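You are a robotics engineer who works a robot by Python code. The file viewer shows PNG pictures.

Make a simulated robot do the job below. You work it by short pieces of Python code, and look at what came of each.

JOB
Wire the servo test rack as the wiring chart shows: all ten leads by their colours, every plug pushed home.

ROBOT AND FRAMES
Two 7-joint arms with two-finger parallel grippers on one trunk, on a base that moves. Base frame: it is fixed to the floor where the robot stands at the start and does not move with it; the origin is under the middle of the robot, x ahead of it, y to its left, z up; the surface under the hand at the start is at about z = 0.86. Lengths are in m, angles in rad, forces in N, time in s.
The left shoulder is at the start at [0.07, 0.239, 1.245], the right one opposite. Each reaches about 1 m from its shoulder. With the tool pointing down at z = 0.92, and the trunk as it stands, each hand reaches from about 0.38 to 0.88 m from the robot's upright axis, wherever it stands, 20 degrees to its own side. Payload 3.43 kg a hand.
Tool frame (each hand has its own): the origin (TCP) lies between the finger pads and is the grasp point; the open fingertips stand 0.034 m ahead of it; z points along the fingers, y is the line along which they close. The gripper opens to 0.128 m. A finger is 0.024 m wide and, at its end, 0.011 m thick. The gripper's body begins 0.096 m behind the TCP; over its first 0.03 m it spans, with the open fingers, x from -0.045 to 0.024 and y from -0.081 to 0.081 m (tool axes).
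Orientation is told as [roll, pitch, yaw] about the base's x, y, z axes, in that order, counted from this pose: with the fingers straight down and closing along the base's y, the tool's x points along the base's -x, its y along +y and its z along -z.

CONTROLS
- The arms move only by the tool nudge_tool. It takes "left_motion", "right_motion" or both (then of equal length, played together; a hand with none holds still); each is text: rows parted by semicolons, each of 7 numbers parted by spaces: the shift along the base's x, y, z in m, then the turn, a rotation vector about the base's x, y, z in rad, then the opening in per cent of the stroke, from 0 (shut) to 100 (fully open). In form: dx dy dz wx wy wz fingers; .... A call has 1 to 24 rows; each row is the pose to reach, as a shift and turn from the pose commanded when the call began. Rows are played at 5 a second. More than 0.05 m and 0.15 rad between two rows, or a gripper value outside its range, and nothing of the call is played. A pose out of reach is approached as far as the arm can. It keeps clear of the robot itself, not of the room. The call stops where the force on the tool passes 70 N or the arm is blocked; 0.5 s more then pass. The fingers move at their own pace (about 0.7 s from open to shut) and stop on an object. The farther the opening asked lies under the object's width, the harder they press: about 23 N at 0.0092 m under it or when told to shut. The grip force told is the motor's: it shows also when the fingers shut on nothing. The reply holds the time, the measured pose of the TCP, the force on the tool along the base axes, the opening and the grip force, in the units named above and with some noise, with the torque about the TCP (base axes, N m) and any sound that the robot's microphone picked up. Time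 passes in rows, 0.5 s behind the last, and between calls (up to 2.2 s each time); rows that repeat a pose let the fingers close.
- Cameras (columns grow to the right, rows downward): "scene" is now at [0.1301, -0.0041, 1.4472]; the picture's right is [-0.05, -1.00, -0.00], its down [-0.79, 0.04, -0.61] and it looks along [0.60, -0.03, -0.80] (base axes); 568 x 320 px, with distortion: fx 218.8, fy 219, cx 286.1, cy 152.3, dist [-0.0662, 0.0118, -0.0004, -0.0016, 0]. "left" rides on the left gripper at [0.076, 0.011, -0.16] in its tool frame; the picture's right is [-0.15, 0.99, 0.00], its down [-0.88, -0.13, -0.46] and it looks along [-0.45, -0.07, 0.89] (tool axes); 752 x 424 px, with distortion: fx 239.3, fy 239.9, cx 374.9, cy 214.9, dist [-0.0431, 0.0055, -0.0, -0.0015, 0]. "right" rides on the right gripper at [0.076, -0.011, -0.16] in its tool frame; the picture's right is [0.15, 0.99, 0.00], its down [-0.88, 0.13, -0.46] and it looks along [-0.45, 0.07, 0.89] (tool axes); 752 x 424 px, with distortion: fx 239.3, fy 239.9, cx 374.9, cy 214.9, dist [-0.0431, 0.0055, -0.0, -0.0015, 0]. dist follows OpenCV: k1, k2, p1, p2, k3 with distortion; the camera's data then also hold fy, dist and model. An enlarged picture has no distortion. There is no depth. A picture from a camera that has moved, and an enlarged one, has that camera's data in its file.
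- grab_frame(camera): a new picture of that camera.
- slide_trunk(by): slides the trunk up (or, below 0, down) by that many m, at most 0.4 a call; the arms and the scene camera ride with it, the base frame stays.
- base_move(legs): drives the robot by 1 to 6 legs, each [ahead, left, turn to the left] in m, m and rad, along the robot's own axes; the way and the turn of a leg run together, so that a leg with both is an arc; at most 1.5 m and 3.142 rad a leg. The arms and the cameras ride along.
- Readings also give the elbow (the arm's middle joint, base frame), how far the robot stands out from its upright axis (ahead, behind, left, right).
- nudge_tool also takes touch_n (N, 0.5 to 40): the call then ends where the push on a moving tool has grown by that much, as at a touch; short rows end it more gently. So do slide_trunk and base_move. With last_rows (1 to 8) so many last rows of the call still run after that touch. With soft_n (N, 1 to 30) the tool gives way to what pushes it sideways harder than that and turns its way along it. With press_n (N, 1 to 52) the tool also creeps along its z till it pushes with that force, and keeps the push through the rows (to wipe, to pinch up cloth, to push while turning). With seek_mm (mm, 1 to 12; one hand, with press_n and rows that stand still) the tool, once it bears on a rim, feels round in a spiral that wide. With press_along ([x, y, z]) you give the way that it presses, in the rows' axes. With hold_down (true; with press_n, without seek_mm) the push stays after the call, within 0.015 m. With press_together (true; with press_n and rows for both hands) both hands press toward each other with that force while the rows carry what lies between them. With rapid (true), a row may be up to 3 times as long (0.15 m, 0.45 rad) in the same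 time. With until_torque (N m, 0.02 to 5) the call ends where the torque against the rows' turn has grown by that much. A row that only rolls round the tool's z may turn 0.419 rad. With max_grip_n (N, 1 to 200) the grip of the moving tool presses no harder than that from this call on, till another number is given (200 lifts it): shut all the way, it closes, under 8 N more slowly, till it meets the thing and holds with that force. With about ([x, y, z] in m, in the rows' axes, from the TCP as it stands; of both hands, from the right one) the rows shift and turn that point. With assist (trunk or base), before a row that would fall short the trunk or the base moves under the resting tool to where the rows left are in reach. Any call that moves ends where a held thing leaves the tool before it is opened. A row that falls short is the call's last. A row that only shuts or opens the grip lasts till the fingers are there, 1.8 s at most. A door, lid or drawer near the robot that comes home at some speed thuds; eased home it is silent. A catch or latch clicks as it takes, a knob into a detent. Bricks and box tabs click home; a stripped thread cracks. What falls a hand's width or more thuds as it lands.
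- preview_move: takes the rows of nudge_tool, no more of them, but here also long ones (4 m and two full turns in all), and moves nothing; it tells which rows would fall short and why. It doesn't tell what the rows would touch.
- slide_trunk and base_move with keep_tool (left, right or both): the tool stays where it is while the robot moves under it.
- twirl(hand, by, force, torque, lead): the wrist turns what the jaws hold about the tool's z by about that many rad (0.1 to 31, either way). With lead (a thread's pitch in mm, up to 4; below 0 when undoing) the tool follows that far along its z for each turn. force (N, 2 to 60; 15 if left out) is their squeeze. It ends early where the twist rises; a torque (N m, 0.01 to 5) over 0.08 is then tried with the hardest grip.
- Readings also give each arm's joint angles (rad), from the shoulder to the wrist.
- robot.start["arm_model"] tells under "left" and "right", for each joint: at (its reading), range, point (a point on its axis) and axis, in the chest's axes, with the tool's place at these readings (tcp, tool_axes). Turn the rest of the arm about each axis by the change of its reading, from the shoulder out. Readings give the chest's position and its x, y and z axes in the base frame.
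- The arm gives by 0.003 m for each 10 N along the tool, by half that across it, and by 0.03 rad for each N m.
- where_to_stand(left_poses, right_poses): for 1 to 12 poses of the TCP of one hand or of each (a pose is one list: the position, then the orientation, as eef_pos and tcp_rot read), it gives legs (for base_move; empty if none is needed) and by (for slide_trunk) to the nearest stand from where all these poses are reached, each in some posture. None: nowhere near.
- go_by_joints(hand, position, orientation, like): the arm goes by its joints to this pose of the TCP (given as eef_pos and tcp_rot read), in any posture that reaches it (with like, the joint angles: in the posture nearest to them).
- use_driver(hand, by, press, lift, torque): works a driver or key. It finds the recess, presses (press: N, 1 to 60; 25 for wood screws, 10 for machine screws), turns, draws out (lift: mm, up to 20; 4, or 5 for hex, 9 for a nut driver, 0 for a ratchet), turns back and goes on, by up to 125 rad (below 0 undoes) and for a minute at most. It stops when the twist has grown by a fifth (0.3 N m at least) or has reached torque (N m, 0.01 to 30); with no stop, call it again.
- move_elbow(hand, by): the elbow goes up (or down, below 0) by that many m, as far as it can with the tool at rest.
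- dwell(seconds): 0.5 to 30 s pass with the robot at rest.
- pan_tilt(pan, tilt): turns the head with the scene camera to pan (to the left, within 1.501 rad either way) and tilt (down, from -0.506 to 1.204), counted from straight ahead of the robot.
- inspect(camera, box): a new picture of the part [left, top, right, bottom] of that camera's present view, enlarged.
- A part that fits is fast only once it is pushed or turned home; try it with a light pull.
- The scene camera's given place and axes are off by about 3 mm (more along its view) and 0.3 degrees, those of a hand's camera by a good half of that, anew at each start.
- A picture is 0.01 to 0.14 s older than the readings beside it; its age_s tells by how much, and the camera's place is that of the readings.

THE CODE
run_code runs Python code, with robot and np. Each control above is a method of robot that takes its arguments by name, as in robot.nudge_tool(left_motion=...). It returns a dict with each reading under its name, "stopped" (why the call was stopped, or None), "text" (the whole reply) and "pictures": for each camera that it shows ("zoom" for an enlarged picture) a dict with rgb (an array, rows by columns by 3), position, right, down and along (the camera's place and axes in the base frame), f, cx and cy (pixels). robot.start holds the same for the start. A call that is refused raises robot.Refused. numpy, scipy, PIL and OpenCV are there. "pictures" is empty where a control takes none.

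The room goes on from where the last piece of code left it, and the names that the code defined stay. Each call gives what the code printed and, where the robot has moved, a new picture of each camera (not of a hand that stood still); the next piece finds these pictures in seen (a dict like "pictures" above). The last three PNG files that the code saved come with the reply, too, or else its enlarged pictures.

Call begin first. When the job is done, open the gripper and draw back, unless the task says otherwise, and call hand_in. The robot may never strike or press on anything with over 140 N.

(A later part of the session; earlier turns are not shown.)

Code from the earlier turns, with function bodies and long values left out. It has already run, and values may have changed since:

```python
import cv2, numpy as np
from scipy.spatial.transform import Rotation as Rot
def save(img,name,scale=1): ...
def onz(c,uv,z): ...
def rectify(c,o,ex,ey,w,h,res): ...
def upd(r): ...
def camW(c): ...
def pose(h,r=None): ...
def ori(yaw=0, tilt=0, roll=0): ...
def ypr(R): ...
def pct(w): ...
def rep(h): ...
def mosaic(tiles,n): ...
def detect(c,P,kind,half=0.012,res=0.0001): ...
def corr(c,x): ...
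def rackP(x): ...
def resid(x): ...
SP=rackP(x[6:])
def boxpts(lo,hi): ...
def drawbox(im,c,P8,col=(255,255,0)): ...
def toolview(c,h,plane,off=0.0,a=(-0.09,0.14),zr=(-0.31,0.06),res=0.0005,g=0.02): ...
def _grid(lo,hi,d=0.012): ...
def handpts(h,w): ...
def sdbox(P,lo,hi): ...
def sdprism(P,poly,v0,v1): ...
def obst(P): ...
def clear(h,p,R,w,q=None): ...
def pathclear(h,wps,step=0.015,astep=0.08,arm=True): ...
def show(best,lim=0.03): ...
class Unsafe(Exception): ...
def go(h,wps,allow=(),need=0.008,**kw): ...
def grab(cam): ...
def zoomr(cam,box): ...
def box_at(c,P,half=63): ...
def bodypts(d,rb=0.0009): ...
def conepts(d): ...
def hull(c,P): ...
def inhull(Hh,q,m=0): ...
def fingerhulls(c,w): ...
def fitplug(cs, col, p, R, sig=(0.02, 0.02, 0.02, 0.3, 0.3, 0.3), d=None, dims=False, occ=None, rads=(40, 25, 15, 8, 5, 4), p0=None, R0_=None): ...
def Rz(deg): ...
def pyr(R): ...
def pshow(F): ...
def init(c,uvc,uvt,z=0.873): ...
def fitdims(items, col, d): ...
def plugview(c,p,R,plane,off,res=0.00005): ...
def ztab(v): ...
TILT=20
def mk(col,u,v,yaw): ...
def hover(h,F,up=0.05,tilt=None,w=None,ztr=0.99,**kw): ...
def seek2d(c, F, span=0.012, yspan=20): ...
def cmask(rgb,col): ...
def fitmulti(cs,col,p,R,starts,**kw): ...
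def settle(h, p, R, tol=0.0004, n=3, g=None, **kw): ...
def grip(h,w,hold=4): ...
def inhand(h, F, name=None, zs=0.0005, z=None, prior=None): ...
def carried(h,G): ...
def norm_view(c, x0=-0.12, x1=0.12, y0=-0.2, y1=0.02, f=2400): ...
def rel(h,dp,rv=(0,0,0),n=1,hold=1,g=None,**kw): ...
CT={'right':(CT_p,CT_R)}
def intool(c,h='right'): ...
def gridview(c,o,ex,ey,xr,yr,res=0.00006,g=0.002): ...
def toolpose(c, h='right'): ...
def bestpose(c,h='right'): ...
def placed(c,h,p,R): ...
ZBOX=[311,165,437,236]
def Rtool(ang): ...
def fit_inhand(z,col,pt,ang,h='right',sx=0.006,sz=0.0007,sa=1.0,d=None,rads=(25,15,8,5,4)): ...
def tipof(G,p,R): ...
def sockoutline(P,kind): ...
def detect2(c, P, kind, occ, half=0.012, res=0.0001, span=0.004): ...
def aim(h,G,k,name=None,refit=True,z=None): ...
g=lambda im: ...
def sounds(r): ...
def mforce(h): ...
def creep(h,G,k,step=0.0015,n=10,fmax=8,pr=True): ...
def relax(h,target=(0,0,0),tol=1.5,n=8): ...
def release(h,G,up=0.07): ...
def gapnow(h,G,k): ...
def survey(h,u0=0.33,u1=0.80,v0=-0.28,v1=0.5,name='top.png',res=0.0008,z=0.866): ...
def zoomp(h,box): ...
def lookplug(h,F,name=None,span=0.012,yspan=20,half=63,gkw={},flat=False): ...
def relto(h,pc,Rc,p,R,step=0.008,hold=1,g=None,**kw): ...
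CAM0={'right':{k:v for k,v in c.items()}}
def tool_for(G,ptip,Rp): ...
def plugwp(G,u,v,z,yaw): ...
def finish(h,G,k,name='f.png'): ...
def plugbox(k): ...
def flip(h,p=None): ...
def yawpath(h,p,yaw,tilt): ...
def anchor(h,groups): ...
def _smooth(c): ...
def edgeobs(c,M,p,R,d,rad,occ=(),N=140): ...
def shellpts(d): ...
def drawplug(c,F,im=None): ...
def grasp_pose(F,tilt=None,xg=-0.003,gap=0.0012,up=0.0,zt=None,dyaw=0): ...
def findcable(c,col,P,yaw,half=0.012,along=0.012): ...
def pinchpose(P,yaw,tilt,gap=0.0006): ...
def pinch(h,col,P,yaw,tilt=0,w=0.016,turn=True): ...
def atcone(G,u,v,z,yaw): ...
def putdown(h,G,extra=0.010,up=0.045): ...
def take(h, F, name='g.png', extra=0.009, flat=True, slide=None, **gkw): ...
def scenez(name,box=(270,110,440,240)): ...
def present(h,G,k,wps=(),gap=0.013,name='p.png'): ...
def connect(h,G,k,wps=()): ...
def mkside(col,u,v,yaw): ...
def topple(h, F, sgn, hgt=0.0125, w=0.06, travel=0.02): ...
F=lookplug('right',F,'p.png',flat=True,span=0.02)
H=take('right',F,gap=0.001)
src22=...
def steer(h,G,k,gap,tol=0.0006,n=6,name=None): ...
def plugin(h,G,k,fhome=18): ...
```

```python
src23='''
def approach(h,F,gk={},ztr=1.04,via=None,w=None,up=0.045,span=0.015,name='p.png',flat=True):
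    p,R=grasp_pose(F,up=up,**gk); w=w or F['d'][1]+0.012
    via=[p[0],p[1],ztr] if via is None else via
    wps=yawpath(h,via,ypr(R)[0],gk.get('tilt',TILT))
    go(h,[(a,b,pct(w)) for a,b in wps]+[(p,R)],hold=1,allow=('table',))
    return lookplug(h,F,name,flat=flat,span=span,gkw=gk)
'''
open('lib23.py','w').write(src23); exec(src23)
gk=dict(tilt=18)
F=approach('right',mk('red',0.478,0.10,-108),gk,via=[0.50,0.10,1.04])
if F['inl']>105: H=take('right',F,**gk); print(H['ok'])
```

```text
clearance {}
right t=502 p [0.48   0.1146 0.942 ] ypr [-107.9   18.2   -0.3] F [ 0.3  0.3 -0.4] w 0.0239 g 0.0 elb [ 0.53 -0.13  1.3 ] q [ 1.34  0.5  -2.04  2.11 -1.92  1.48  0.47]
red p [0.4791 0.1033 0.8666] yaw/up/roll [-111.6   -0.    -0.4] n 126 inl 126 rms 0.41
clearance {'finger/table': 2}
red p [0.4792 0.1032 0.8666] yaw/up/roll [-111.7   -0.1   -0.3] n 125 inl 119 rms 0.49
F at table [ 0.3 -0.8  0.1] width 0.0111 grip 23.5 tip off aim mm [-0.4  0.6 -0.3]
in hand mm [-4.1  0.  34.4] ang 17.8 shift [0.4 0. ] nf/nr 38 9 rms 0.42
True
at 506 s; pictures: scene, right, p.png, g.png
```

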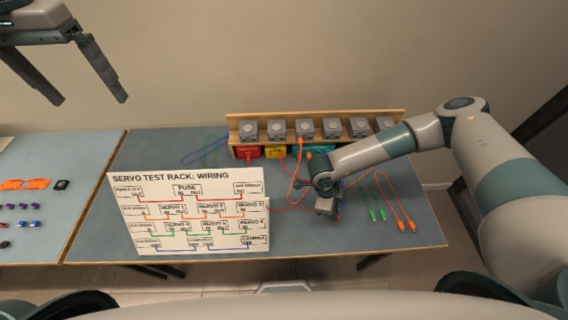

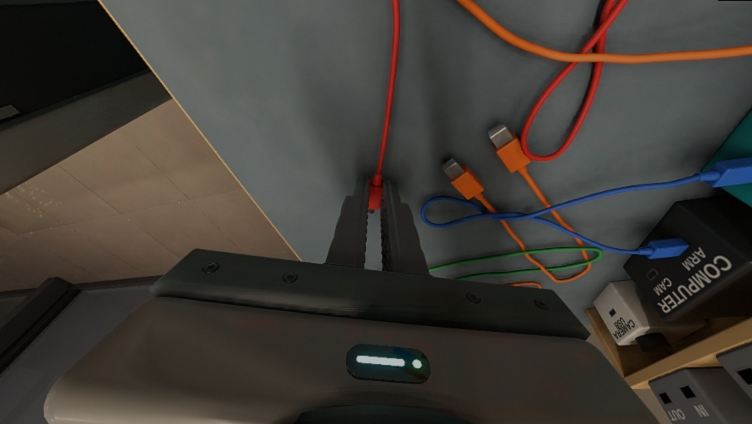

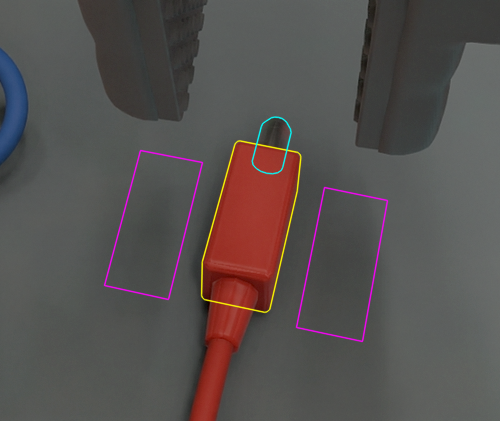

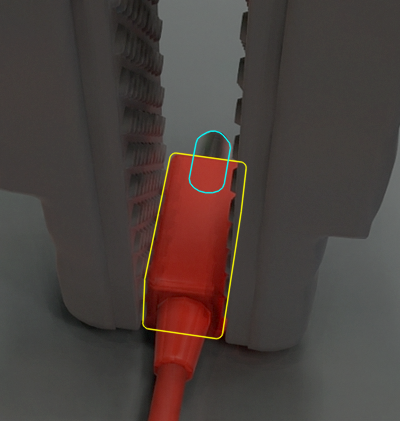

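```python
SP['Fi']=SP['Fi']+[-0.001,-0.001,0.002]
connect('right',H,'Fi',[(0.48,0.105,0.89,-112),(0.52,0.12,0.96,-80),(0.56,0.14,1.01,-20),(0.60,0.2,1.03,25),(0.65,0.285,1.01,38),(0.68,0.328,0.935,15)])
```

```text
clearance {'finger/table': 13, 'finger/plugFo': 15}
right t=518 p [0.6943 0.3328 0.9219] ypr [ 0.2 17.6 -0.1] F [0.6 1.  0.2] w 0.0111 g 23.3 elb [0.57 0.05 1.33] q [ 1.43  0.09 -2.11  1.53 -2.07  1.04 -1.43]
in hand mm [-4.   0.  34.4] ang 17.8 shift [-0.1 -0. ] nf/nr 38 9 rms 0.42
Fi gap 13.1  dv -2.8  dz 0.3 mm score 0.43 sock-model [0.3 1.8] plug ypr [ 0.3 -0.1 -0.1] F [0.6 1.  0.2]
Fi gap 5.3  dv 0.1  dz 0.6 mm score 0.79 sock-model [-0.7  0.1] plug ypr [ 0.2 -0.1 -0. ] F [-0.3  0.5 -0.6]
Fi gap 5.5  dv 0.2  dz 0.1 mm score 0.78 sock-model [-1.  -0.1] plug ypr [ 0.2 -0.1 -0. ] F [0.2 0.1 0.2]
gap:F  3.9:-0,0,0 | 1.5:0,-1,-0 | -0.1:-2,1,1 | -1.2:-3,1,4 | -2.6:-5,-0,4 | -3.2:-7,-0,4 | -4.2:-9,-2,3
gap:F  -7.1:-8,-0,5 | -9.0:-9,-1,1 | -9.0:-12,0,4 | -9.1:-17,-0,5 | -9.1:-20,-1,6
gap:F  -9.0:3,0,-0
gap:F  -8.9:-2,-0,0 | -9.0:-8,-0,-1 | -9.1:-13,-2,3
relaxed [0.5 0.2 0.4]
right t=545 p [0.6976 0.3309 0.9876] ypr [-0.5 17.6  0.3] F [ 0.1 -0.7 -0.9] w 0.0193 g 0.1 elb [0.58 0.03 1.37] q [ 1.54  0.12 -2.05  1.63 -1.99  1.1  -1.44]
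red p [0.732  0.3295 0.8888] yaw/up/roll [-0.2 -0.  -1.6] n 126 inl 125 rms 0.46
at 545 s; pictures: scene, right, p.png, f.png
```

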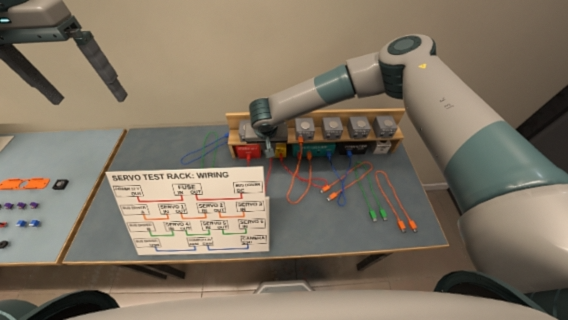

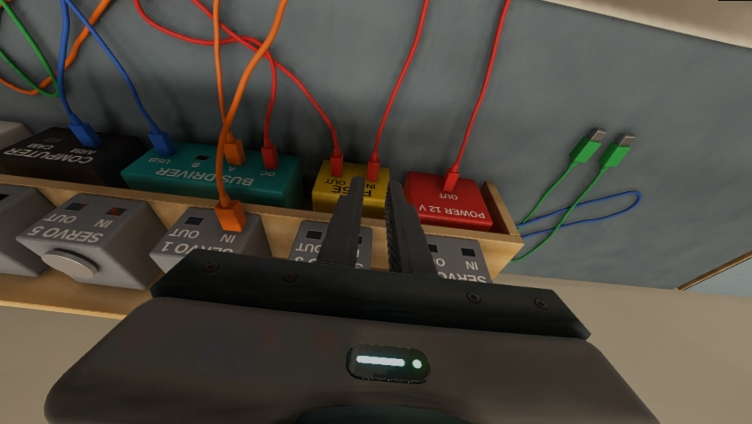

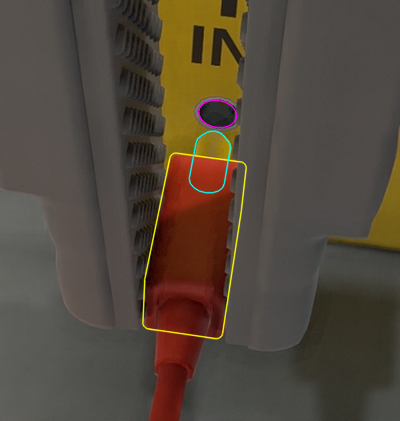

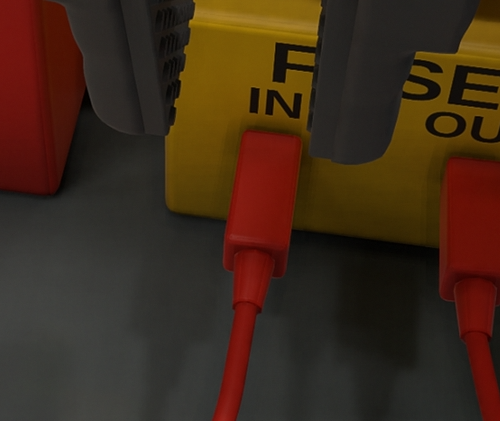

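```python
go('right',[([0.685,0.325,1.02],ori(0,8)),([0.68,0.31,1.09],ori(0,0)),([0.65,0.15,1.12],ori(0,0))],hold=1,allow=('plug',),step=0.03)
flip('right')
gk=dict(tilt=18)
F=approach('right',mk('green',0.479,-0.065,187),gk,via=[0.53,-0.06,1.04])
```

```text
clearance {}
right t=548 p [0.649  0.1507 1.1211] ypr [ 0.3  0.1 -0.3] F [-0.5 -0.4 -0.4] w 0.0193 g 0.0 elb [ 0.53 -0.15  1.46] q [ 1.74  0.57 -1.94  1.9  -1.52  1.27 -1.85]
target [ 1.99  1.03 -1.92  2.04  1.76 -1.48  0.97] 7.620599721595064e-05
right t=557 p [ 0.6006 -0.0381  1.2407] ypr [-0.1 -0.2  0.3] F [ 0.3 -0.5 -0.1] w 0.0193 g 0.0 elb [ 0.38 -0.3   1.49] q [ 1.97  1.04 -1.87  2.05  1.76 -1.52  0.98]
clearance {}
right t=565 p [ 0.4913 -0.062   0.9432] ypr [-172.9   18.4   -0.2] F [ 0.2  1.1 -0.3] w 0.028 g 0.0 elb [ 0.39 -0.3   1.35] q [ 1.33  1.01 -1.99  1.95  1.46 -1.26 -2.3 ]
green p [ 0.4807 -0.0656  0.8678] yaw/up/roll [-172.4   -0.1   -0.1] n 127 inl 109 rms 0.65
at 565 s; pictures: scene, right, p.png
```

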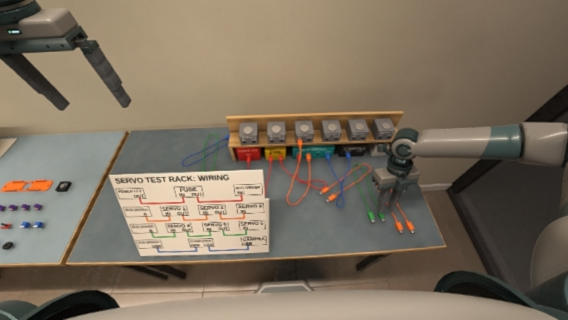

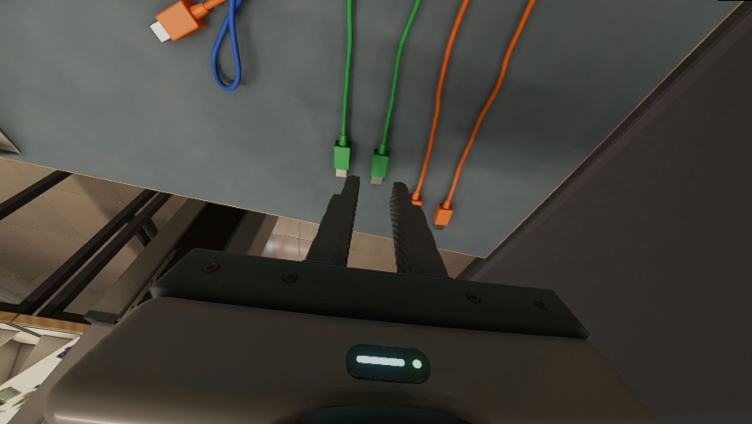

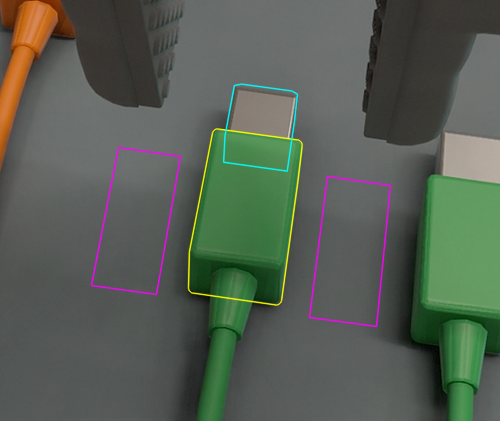

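```python
H=take('right',F,**gk); print(H['ok'])
if H['ok']:
    connect('right',H,'B',[(0.48,-0.065,0.89,187),(0.49,-0.03,0.925,160),(0.53,0.04,0.94,120),(0.59,0.10,0.94,75),(0.645,0.128,0.935,30),(0.675,0.134,0.915,0)])
```

```text
clearance {'finger/table': 3}
green p [ 0.4794 -0.0654  0.8677] yaw/up/roll [-172.5   -0.1    0.1] n 127 inl 116 rms 0.54
F at table [ 0.  -0.6 -0.3] width 0.015 grip 23.2 tip off aim mm [ 0.3 -0.9 -0.2]
in hand mm [-3.9  0.  34.1] ang 17.6 shift [ 0.2 -0.1] nf/nr 53 27 rms 0.57
True
clearance {'finger/plugUSB': 13, 'finger/table': 13, 'finger/plugA': 14}
right t=580 p [0.6907 0.1329 0.92  ] ypr [-0.3 18.  -0.1] F [ 0.9 -0.1  0.8] w 0.015 g 23.4 elb [ 0.47 -0.16  1.23] q [ 1.03  0.61 -1.56  1.76  0.76 -1.27  1.29]
in hand mm [-3.7  0.  34.1] ang 17.7 shift [-0.1 -0. ] nf/nr 53 27 rms 0.65
B gap 15.4  dv 1.0  dz -0.4 mm score 0.75 sock-model [0.  0.6] plug ypr [-0.2  0.4 -0. ] F [ 0.9 -0.1  0.8]
B gap 3.9  dv 1.0  dz 1.0 mm score 0.57 sock-model [1.  2.5] plug ypr [-0.3  0.4 -0. ] F [-0.3  0.3 -0.2]
B gap 4.0  dv -0.2  dz -0.2 mm score 0.38 sock-model [0.2 1.5] plug ypr [-0.2  0.5 -0. ] F [ 0.3 -0.6  0.2]
gap:F  2.3:0,-0,-0 | -0.7:-0,0,0 | -0.3:-5,-2,3 | -0.5:-7,-0,4
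NOT ENTERED
B gap -1.0  dv 0.7  dz 0.3 mm score 0.28 sock-model [1.5 1.2] plug ypr [-0.2  0.  -0.1] F [-7.2 -0.4  3.7]
B gap 7.4  dv -0.1  dz -0.6 mm score 0.44 sock-model [1.5 0.9] plug ypr [-0.2  0.3  0. ] F [ 0.  -0.3 -0.1]
B gap 7.3  dv -0.2  dz -0.5 mm score 0.44 sock-model [1.5 0.9] plug ypr [-0.2  0.3 -0. ] F [-0.4 -0.1 -0.3]
gap:F  5.0:1,1,-0 | 3.5:0,-0,1 | 1.5:-1,-1,-0 | -0.4:-1,-1,1 | -2.2:-5,0,3 | -5.6:-5,-0,3 | -6.0:-6,-1,3 | -6.3:-10,-1,6
gap:F  -7.7:-12,-0,5 | -9.9:-9,-1,7 | -12.2:-11,-1,7 | -12.2:-15,-2,8 | -12.3:-20,-1,8
gap:F  -12.1:2,1,2 | -12.1:6,0,-1
gap:F  -12.0:1,1,1 | -12.0:-3,-1,2 | -12.0:-10,-1,2 | -12.1:-15,-1,4
relaxed [-0.1 -0.1 -0.2]
right t=613 p [0.6967 0.1361 0.9872] ypr [-0.1 17.7 -0. ] F [0.6 0.5 0. ] w 0.0231 g 0.0 elb [ 0.48 -0.17  1.26] q [ 1.12  0.63 -1.52  1.85  0.86 -1.38  1.29]
green p [0.7336 0.1343 0.8875] yaw/up/roll [0.8 1.2 0.1] n 127 inl 100 rms 0.68
at 613 s; pictures: scene, right, c.png, p.png, f.png
```

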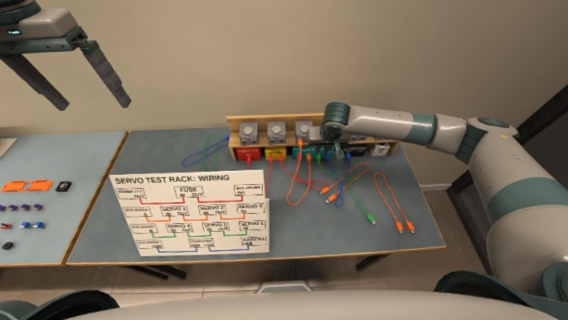

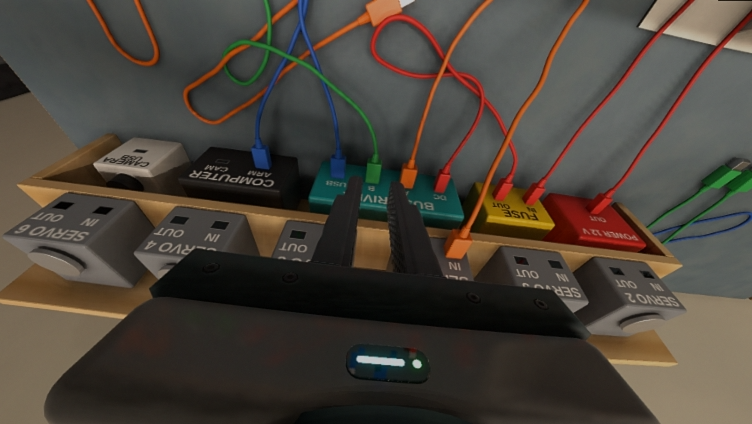

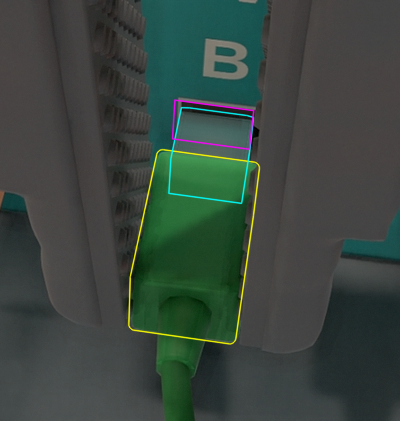

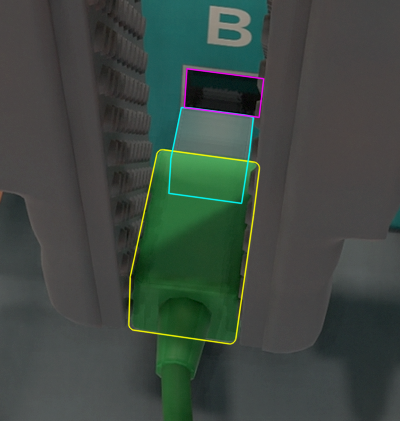

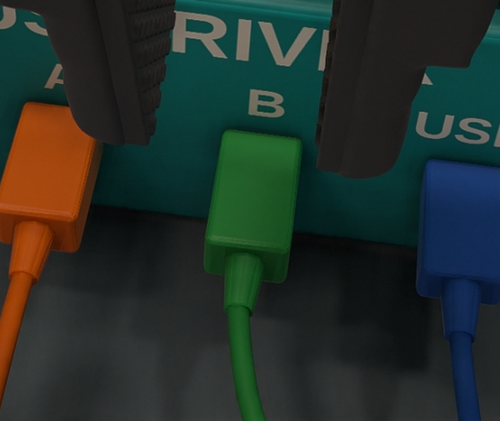

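```python
_aim0=aim
def aim(h,G,k,name=None,refit=True,z=None):
    G,e,s,Pw=_aim0(h,G,k,name,refit,z); return G,e+[0,0,0.0005],s,Pw
go('right',[([0.66,0.11,1.05],ori(0,10))],hold=0,allow=('plug',),quiet=True)
gk=dict(tilt=18)
F=approach('right',mk('green',0.478,-0.027,190),gk,via=[0.53,-0.03,1.04],span=0.02)
```

```text
clearance {}
right t=622 p [ 0.494  -0.0262  0.9446] ypr [-170.2   18.1    0. ] F [-0.1  0.1  0.3] w 0.0279 g 0.0 elb [ 0.4  -0.28  1.3 ] q [ 1.14  0.96 -1.73  1.96  1.38 -1.4  -2.27]
green p [ 0.4699 -0.0237  0.8676] yaw/up/roll [-152.8   -0.    -0.1] n 124 inl 112 rms 0.59
at 622 s; pictures: scene, right, p.png
```

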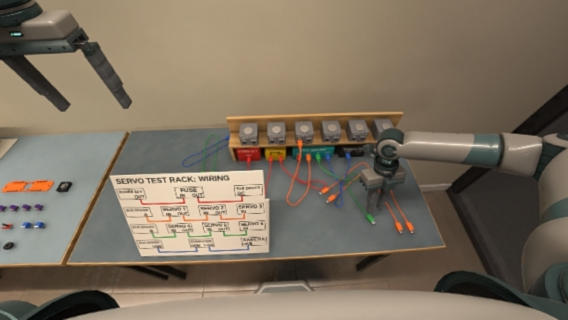

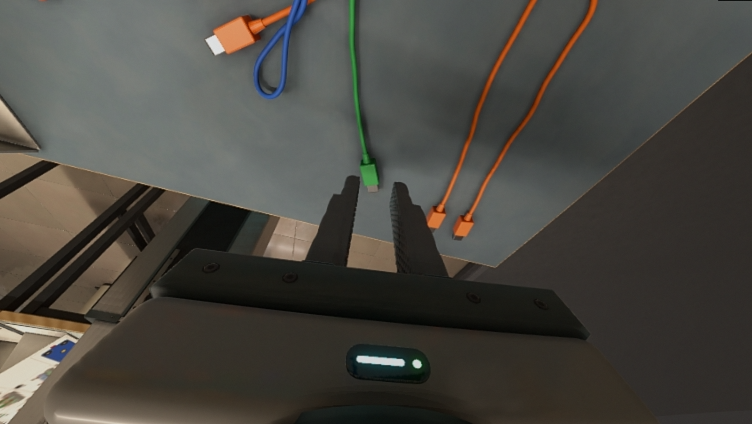

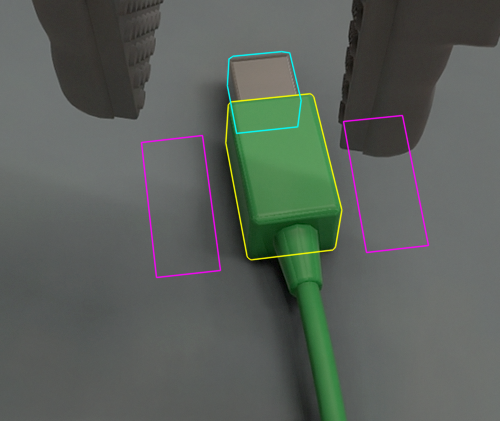

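```python
H=take('right',F,**gk); print(H['ok'])
if H['ok']:
    ok=connect('right',H,'4i',[(0.47,-0.024,0.89,207),(0.51,-0.02,1.0,190),(0.55,-0.01,1.10,150),(0.58,0.0,1.13,100),(0.60,0.0,1.12,50),(0.61,0.004,1.07,0),(0.66,0.004,1.01,0)])
    if ok:
        go('right',[([0.66,0.0,1.12],ori(0,-5),100)],hold=1,allow=('plug',))
        c=survey('right',v0=-0.28,v1=0.45,res=0.0007)
```

```text
clearance {'finger/table': 3}
green p [ 0.471  -0.023   0.8675] yaw/up/roll [-152.3   -0.1   -0.2] n 127 inl 118 rms 0.52
F at table [-0.1  1.  -0.4] width 0.015 grip 22.5 tip off aim mm [-0.5 -2.3  0. ]
in hand mm [-3.6  0.  34. ] ang 17.9 shift [1.7 0.2] nf/nr 53 27 rms 0.44
True
clearance {'finger/table': 14}
right t=641 p [0.6951 0.0027 1.0147] ypr [-0.2 17.6 -0.2] F [ 0.  -0.7 -1.2] w 0.015 g 22.6 elb [ 0.43 -0.26  1.32] q [ 1.22  0.91 -1.6   1.91  0.98 -1.22  1.12]
in hand mm [-3.5  0.  34. ] ang 17.9 shift [-0.1 -0. ] nf/nr 53 27 rms 0.45
4i gap 12.1  dv 2.2  dz 0.8 mm score 0.86 sock-model [1.  0.9] plug ypr [-0.1 -0.3 -0.1] F [ 0.  -0.7 -1.2]
4i gap 7.3  dv 0.0  dz -1.1 mm score 0.42 sock-model [ 1.4 -0.2] plug ypr [-0.1 -0.3 -0.2] F [-1.5  0.4  1. ]
gap:F  5.0:1,1,-0 | 2.2:0,-1,0 | 0.3:0,-0,0 | -1.3:-1,0,1 | -2.3:-2,-1,1 | -3.9:-5,-2,1 | -7.2:-3,-0,1 | -7.3:-6,0,2 | -7.9:-9,-2,2
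gap:F  -8.5:-11,-2,3 | -14.0:-9,-3,1 | -13.9:-12,-3,2 | -14.0:-17,-1,3 | -13.9:-21,-3,4
gap:F  -14.0:2,1,2 | -14.0:5,1,2
gap:F  -13.9:1,0,3 | -14.0:-3,0,4 | -13.9:-10,0,7 | -13.7:-17,1,8
relaxed [ 3.2  2.2 -3. ]
right t=671 p [0.6989 0.0077 1.0791] ypr [ 0.2 17.5 -0.1] F [0.  0.5 0.6] w 0.023 g 0.0 elb [ 0.43 -0.27  1.35] q [ 1.31  0.92 -1.54  1.96  1.08 -1.32  1.1 ]
green p [0.733  0.0048 0.9829] yaw/up/roll [ 0.4 -0.   0.1] n 126 inl 126 rms 0.50
clearance {}
right t=673 p [ 0.6585 -0.0017  1.1222] ypr [ 0.1 -4.5 -0.1] F [1.  0.9 0.3] w 0.1278 g 0.0 elb [ 0.45 -0.25  1.38] q [ 1.42  0.88 -1.52  1.82  1.52 -1.57  0.94]
at 673 s; pictures: scene, right, p.png, f.png, top.png
```

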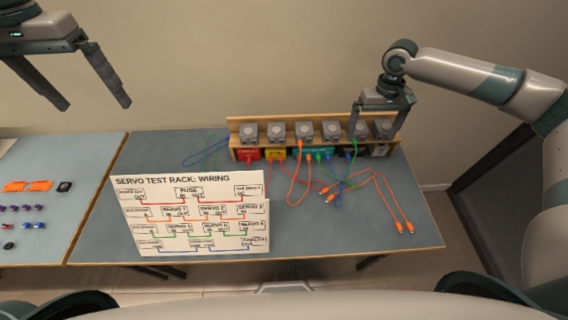

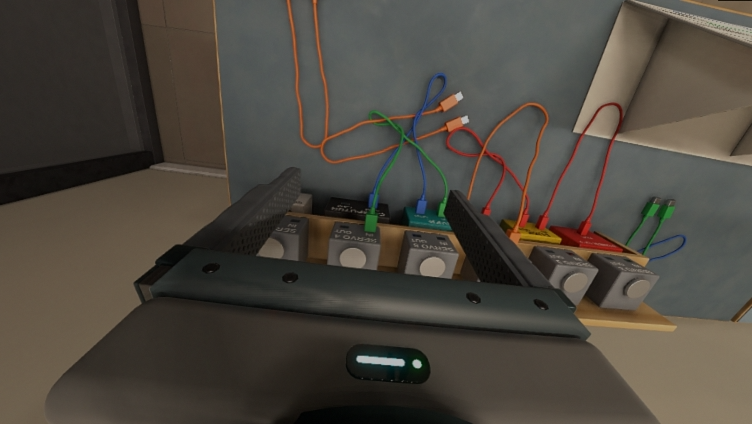

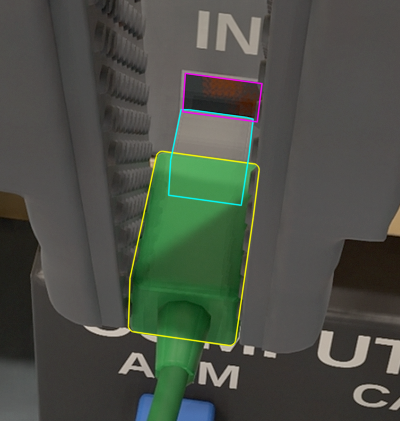

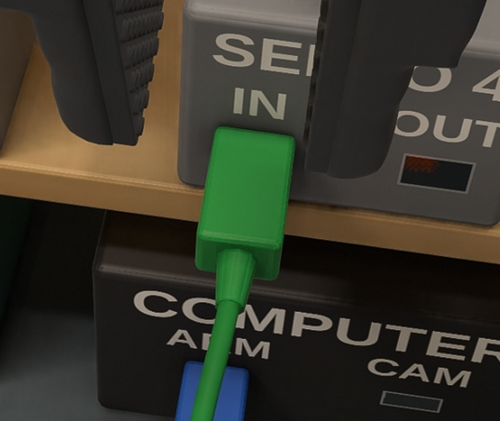

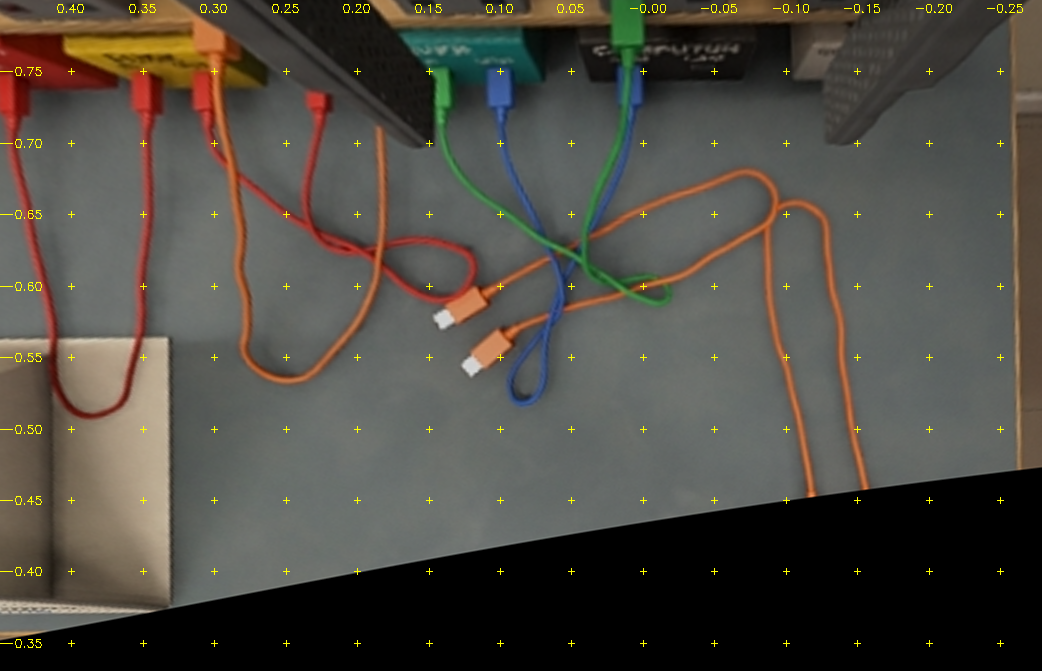

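```python
z=zoomp('right',box_at(c,[0.655,-0.09,0.865],45)); save(z['rgb'][::-1,::-1],'a.png',0.7)
gk=dict(tilt=18)
F=approach('right',mk('orange',0.432,-0.125,189),gk,via=[0.50,-0.12,1.02],span=0.02)
```

```text
clearance {}
right t=681 p [ 0.4476 -0.1232  0.9458] ypr [-171.4   17.8    0.1] F [-0.8 -0.2 -0.7] w 0.0273 g 0.0 elb [ 0.32 -0.33  1.34] q [ 1.11  1.2  -1.76  2.01  1.34 -1.33 -2.42]
orange p [ 0.4355 -0.1183  0.8682] yaw/up/roll [-173.3   -0.    -0.3] n 125 inl 118 rms 0.48
at 681 s; pictures: scene, right, a.png, p.png
```

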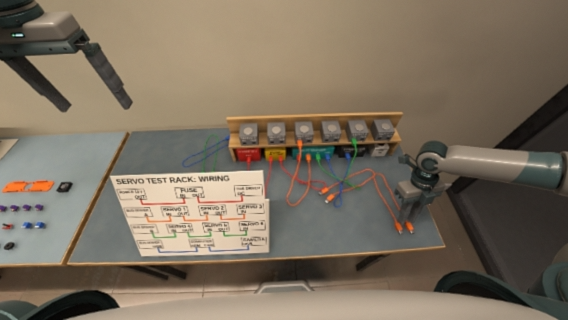

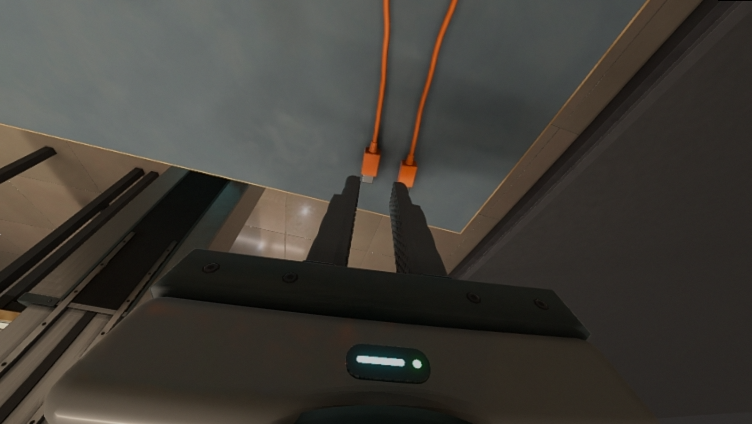

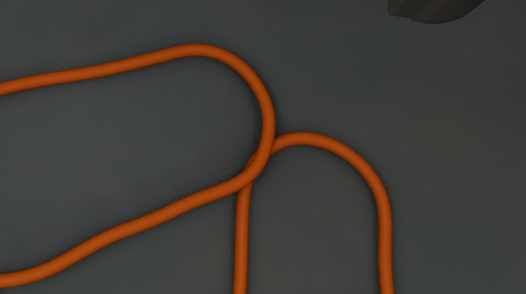

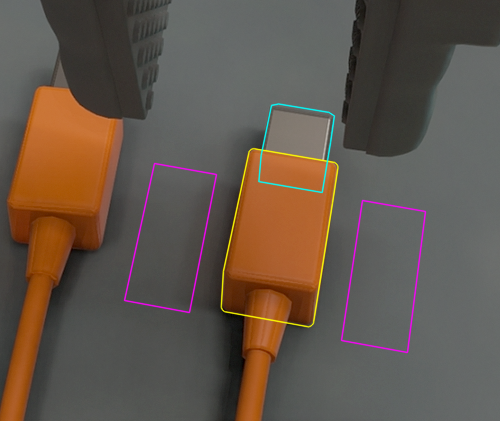

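```python
H=take('right',F,**gk); print(H['ok'])
if H['ok']:
    go('right',[plugwp(H,*w) for w in [(0.432,-0.118,0.89,187),(0.43,-0.03,0.915,150),(0.45,0.09,0.94,115),(0.50,0.19,0.98,90),(0.58,0.19,1.02,45),(0.66,0.179,1.01,0)]],step=0.015,astep=0.08,hold=2,allow=('table',))
    scenez('s.png',(260,110,450,260))
```

```text
clearance {'finger/table': 3}
orange p [ 0.4348 -0.1188  0.8681] yaw/up/roll [-173.2   -0.1   -0.3] n 127 inl 123 rms 0.47
F at table [ 0.8 -0.   0.7] width 0.0151 grip 22.8 tip off aim mm [ 0.4 -0.9 -1.2]
in hand mm [-3.1  0.  33. ] ang 18.2 shift [-0.8 -0.2] nf/nr 53 25 rms 0.49
True
clearance {'finger/table': 13}
right t=697 p [0.6462 0.1798 1.0393] ypr [ 0.5 17.9 -0.2] F [-0.3  0.3 -0.5] w 0.0151 g 23.4 elb [ 0.48 -0.14  1.22] q [ 0.99  0.56 -1.28  2.04  0.8  -1.68  1.32]
at 697 s; pictures: scene, right, g.png, s.png
```

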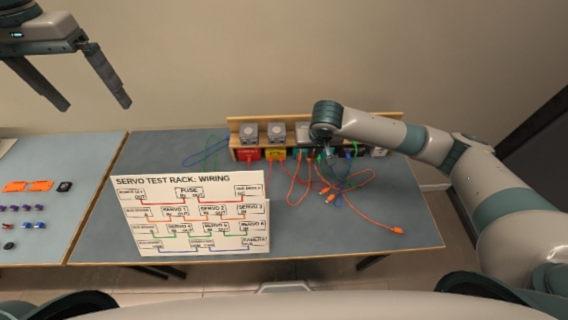

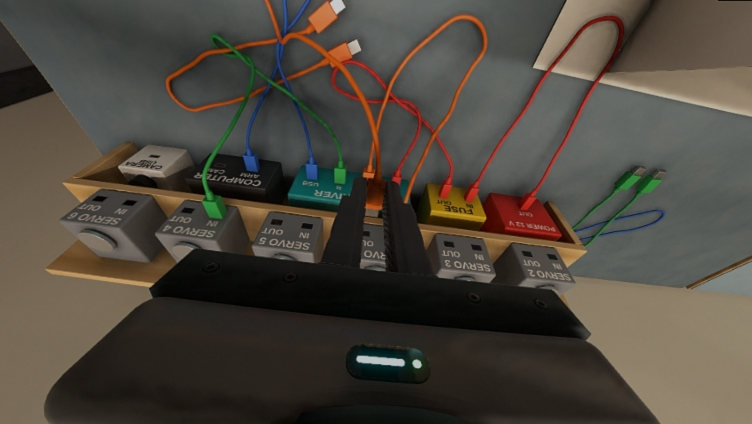

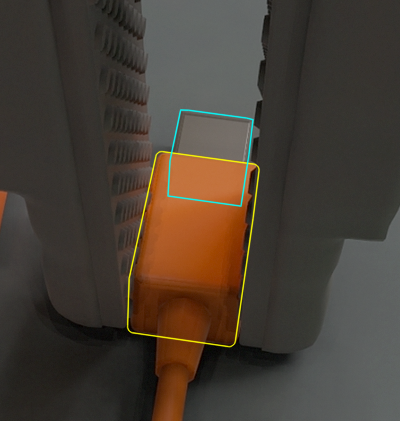

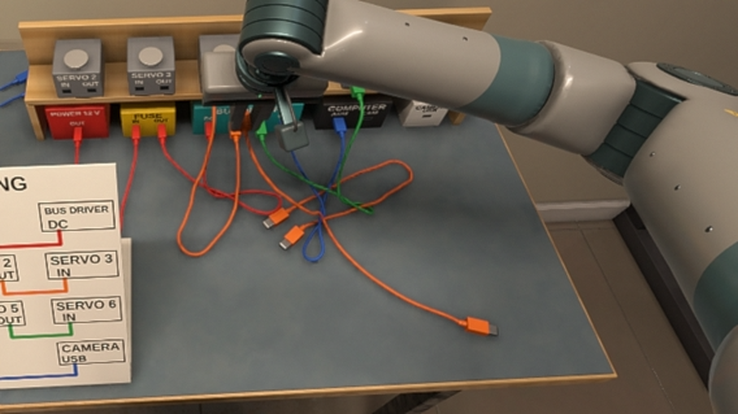

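```python
r=upd(robot.move_elbow(hand='right',by=0.12)); print(r['stopped']); rep('right')
if connect('right',H,'1o'):
    S=grab('scene'); print(onz(S,(398,231),0.868))
```

```text
None
right t=698 p [0.6467 0.18   1.0391] ypr [-0.1 17.7  0.3] F [-0.7 -0.6 -0.3] w 0.0151 g 22.6 elb [ 0.52 -0.15  1.33] q [ 1.37  0.57 -1.76  2.04  0.96 -1.38  1.58]
clearance {'finger/plug1i': 10}
right t=700 p [0.6951 0.1766 1.0148] ypr [-0.  18.3  0.1] F [ 0.5 -0.6 -0.6] w 0.0151 g 23.2 elb [ 0.52 -0.14  1.33] q [ 1.34  0.55 -1.75  1.87  0.95 -1.3   1.47]
in hand mm [-3.  0. 33.] ang 18.3 shift [-0.1 -0. ] nf/nr 49 27 rms 0.66
1o gap 11.6  dv 1.8  dz -1.9 mm score 0.79 sock-model [-0.5  1.5] plug ypr [-0.   0.2 -0. ] F [ 0.5 -0.6 -0.6]
1o gap 5.8  dv -0.3  dz -0.2 mm score 0.41 sock-model [0.5 1. ] plug ypr [-0.1  0.1  0. ] F [ 0.3  0.1 -0.2]
gap:F  4.3:1,0,-1 | 2.2:-1,-1,-0 | 1.7:-2,-1,-0 | 0.5:-5,-3,2 | 0.1:-9,-2,3
NOT ENTERED
1o gap 0.4  dv 0.7  dz -1.1 mm score 0.29 sock-model [1.1 1.2] plug ypr [ 0.  -0.2 -0.3] F [-9.3 -2.4  2.6]
1o gap 4.9  dv -0.8  dz 0.7 mm score 0.40 sock-model [0.2 0.9] plug ypr [ 0.1  0.1 -0.2] F [-0.9 -0.1  0.9]
1o gap 6.0  dv 0.4  dz -1.4 mm score 0.41 sock-model [0.5 0.9] plug ypr [ 0.1  0.1 -0.2] F [-0.5 -0.3 -0.5]
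1o gap 5.8  dv 0.5  dz -1.4 mm score 0.41 sock-model [0.5 1. ] plug ypr [ 0.   0.1 -0.2] F [0.7 0.4 1.4]
1o gap 6.0  dv -0.5  dz -0.0 mm score 0.41 sock-model [-0.3  1.4] plug ypr [-0.   0.2 -0.2] F [-0.2  0.  -0.1]
gap:F  3.7:-0,-0,0 | 2.3:-0,0,-0 | 0.4:-0,-0,1 | 0.5:-2,-1,-0 | -2.8:-5,-3,-0 | -4.5:-4,-3,2 | -4.8:-7,-2,3
gap:F  -4.7:-11,-4,5 | -6.3:-13,-2,4 | -9.6:-11,-3,3 | -10.3:-14,-4,6 | -10.5:-19,-5,9
NOT HOME
NOT DONE 1o
at 716 s; pictures: scene, right, c.png, p.png
```

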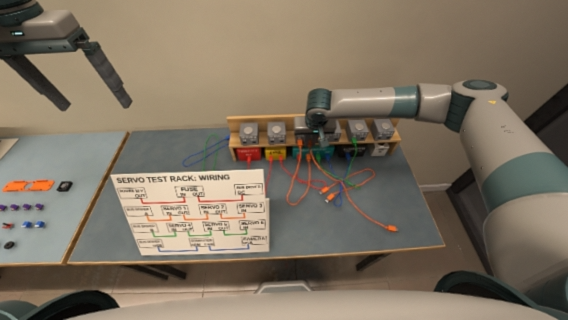

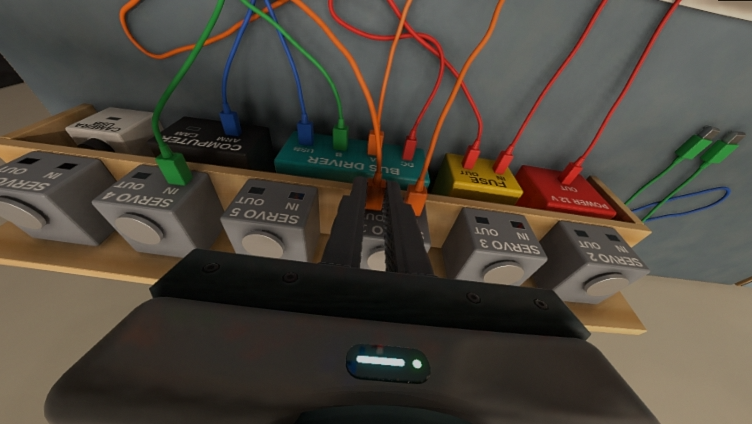

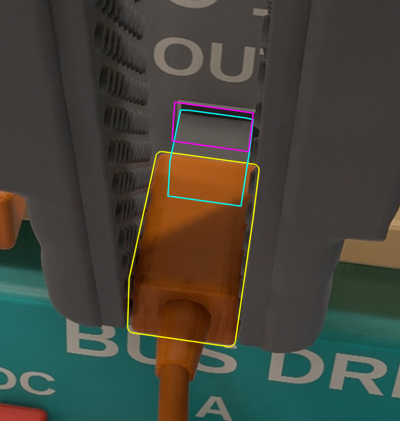

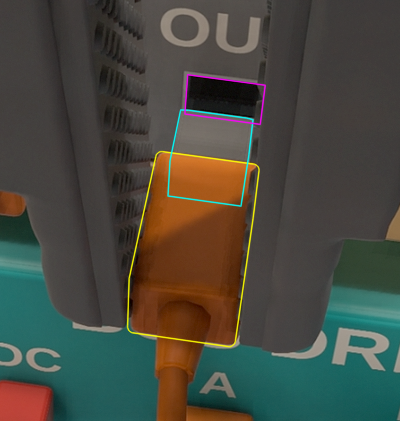

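```python
print(relax('right',target=(-10,0,0)).round(1),gapnow('right',H,'1o'))
creep('right',H,'1o',step=0.0015,n=8,fmax=23)
print(relax('right',target=(-20,0,0)).round(1),gapnow('right',H,'1o'))
z=zoomr('right',ZBOX); G2=fit_inhand(z,'orange',H['pt'],H['ang'],sx=0.003,sz=0.0005,sa=1); save(drawplug(intool(z),dict(H,p=H['pt'],R=H['Rt']))[::-1,::-1][:,176:576],'p.png',1.5)
p,R=bestpose(z); print('gap',(SP['1o'][0]-tipof(G2,p,R)[0])*1000, SP['1o'])
```

```text
[-9.1 -0.6 -1.8] -10.45191895254205
gap:F  -10.5:-9,-1,-1 | -10.5:-12,-1,-3 | -10.5:-16,-1,-1 | -10.5:-19,-1,-1 | -10.6:-22,0,1 | -10.8:-23,-1,1
[-19.6   0.   -0.5] -10.896332394250363
in hand mm [-3.2  0.  33. ] ang 18.0 shift [0.1 0.1] nf/nr 40 26 rms 0.51
gap -11.342526521207152 [0.74620867 0.1787928  0.98133664]
at 724 s; pictures: scene, p.png
```

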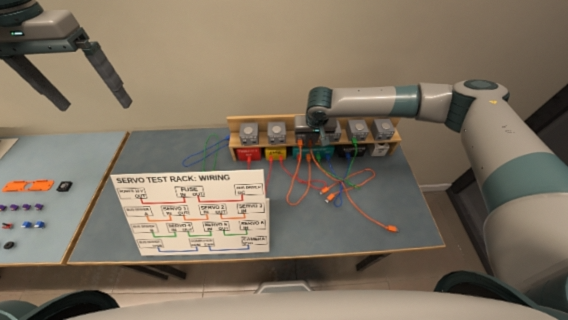

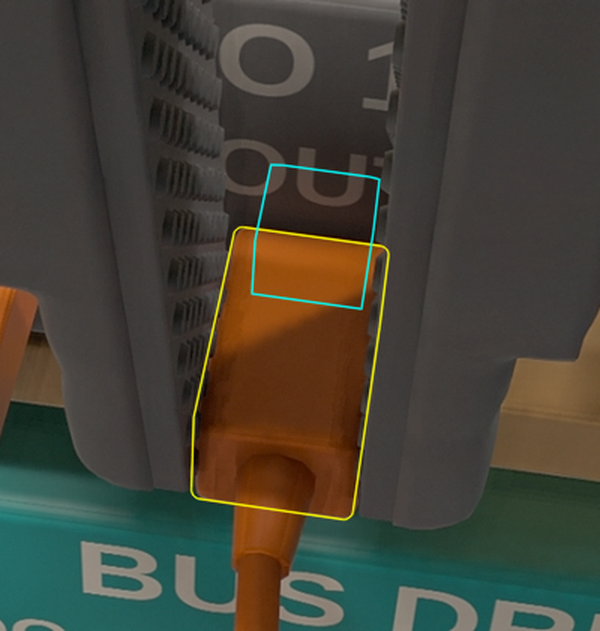

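```python
relax('right'); creep('right',H,'1o',step=-0.001,n=6,fmax=2.5); creep('right',H,'1o',step=0.0025,n=10,fmax=12); print(relax('right').round(1))
finish('right',H,'1o')
go('right',[([0.72,0.19,1.11],ori(0,5),100),([0.775,0.2,1.125],ori(0,-8))],hold=1,allow=('plug',))
c=grab('right'); print(c['position']); z=zoomp('right',box_at(c,SP['1o']+[-0.012,0.018,0])); save(z['rgb'][::-1,::-1],'a.png')
```

```text
gap:F  -10.5:3,1,-1
gap:F  -10.5:-2,-2,1 | -10.5:-9,-3,4 | -10.6:-13,-3,5
[ 0.3  1.  -1.1]
right t=738 p [0.6973 0.1788 1.0801] ypr [ 0.2 18.4 -0.2] F [-0.3  0.1  0.5] w 0.0228 g 0.1 elb [ 0.53 -0.14  1.36] q [ 1.44  0.56 -1.72  1.93  1.06 -1.37  1.46]
orange p [0.7325 0.1791 0.9815] yaw/up/roll [-0.1  1.5 -1.9] n 104 inl 104 rms 0.47
clearance {}
right t=739 p [0.7726 0.2005 1.1263] ypr [ 0.2 -8.1 -0. ] F [ 1.2 -0.6 -0.6] w 0.1278 g 0.0 elb [ 0.57 -0.05  1.39] q [ 1.5   0.32 -1.6   1.21  1.63 -1.58  0.9 ]
[0.72207053 0.19066386 1.29578959]
at 739 s; pictures: scene, right, f.png, a.png
```

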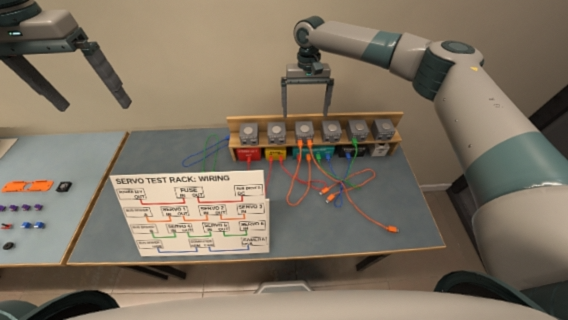

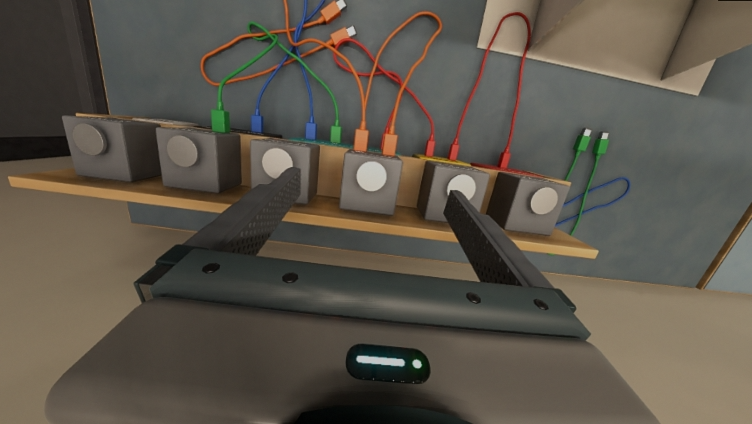

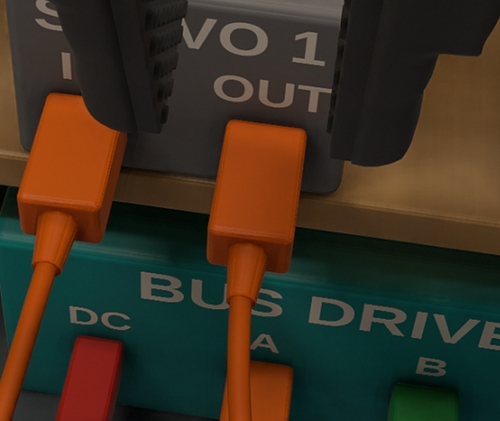

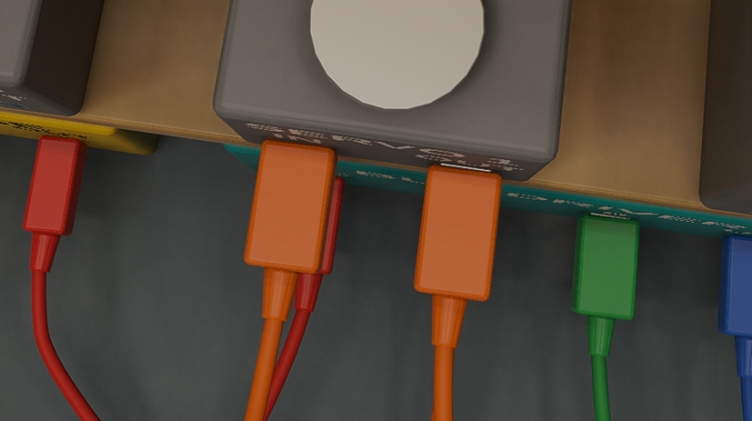

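```python
def camto(h,C,R): return np.asarray(C)-R@CT[h][0],R
def gapview(h,k,res=0.00008):
    p,R=pose(h); z=zoomp(h,box_at(placed(CAM0[h],h,p,R),SP[k]+[-0.01,0,0])); P=SP[k]
    im=rectify(z,[P[0]+0.008,P[1]+0.014,P[2]+0.005],[0,-1,0],[-1,0,0],int(0.028/res),int(0.04/res),res); im=(255*(im/255.)**0.7).astype(np.uint8).copy()
    cv2.putText(im,k,(4,16),0,0.6,(255,255,0),1); return im
go('right',[camto('right',[0.742,0.19,1.27],ori(0,-8))],hold=1,allow=('plug',))
save(np.hstack([gapview('right',k) for k in ['1i','1o','4i']]),'a.png')
go('right',[camto('right',[0.725,0.12,1.27],ori(0,-8))],hold=1,allow=('plug',))
save(np.hstack([gapview('right',k) for k in ['A','B','USB','Fo']]),'b.png')
```

```text
clearance {'finger/rack': 14}
right t=740 p [0.7936 0.2002 1.0972] ypr [-0.3 -8.2 -0.2] F [-0.2  0.7  0.3] w 0.1278 g 0.1 elb [ 0.57 -0.03  1.37] q [ 1.48  0.27 -1.64  1.08  1.64 -1.54  0.83]
clearance {'finger/rack': 14}
right t=742 p [0.7765 0.1285 1.1005] ypr [-0.1 -7.8  0.3] F [-0.   0.6 -0.2] w 0.1278 g 0.1 elb [ 0.55 -0.1   1.38] q [ 1.48  0.44 -1.62  1.26  1.62 -1.54  0.82]
at 742 s; pictures: scene, right, a.png, b.png
```

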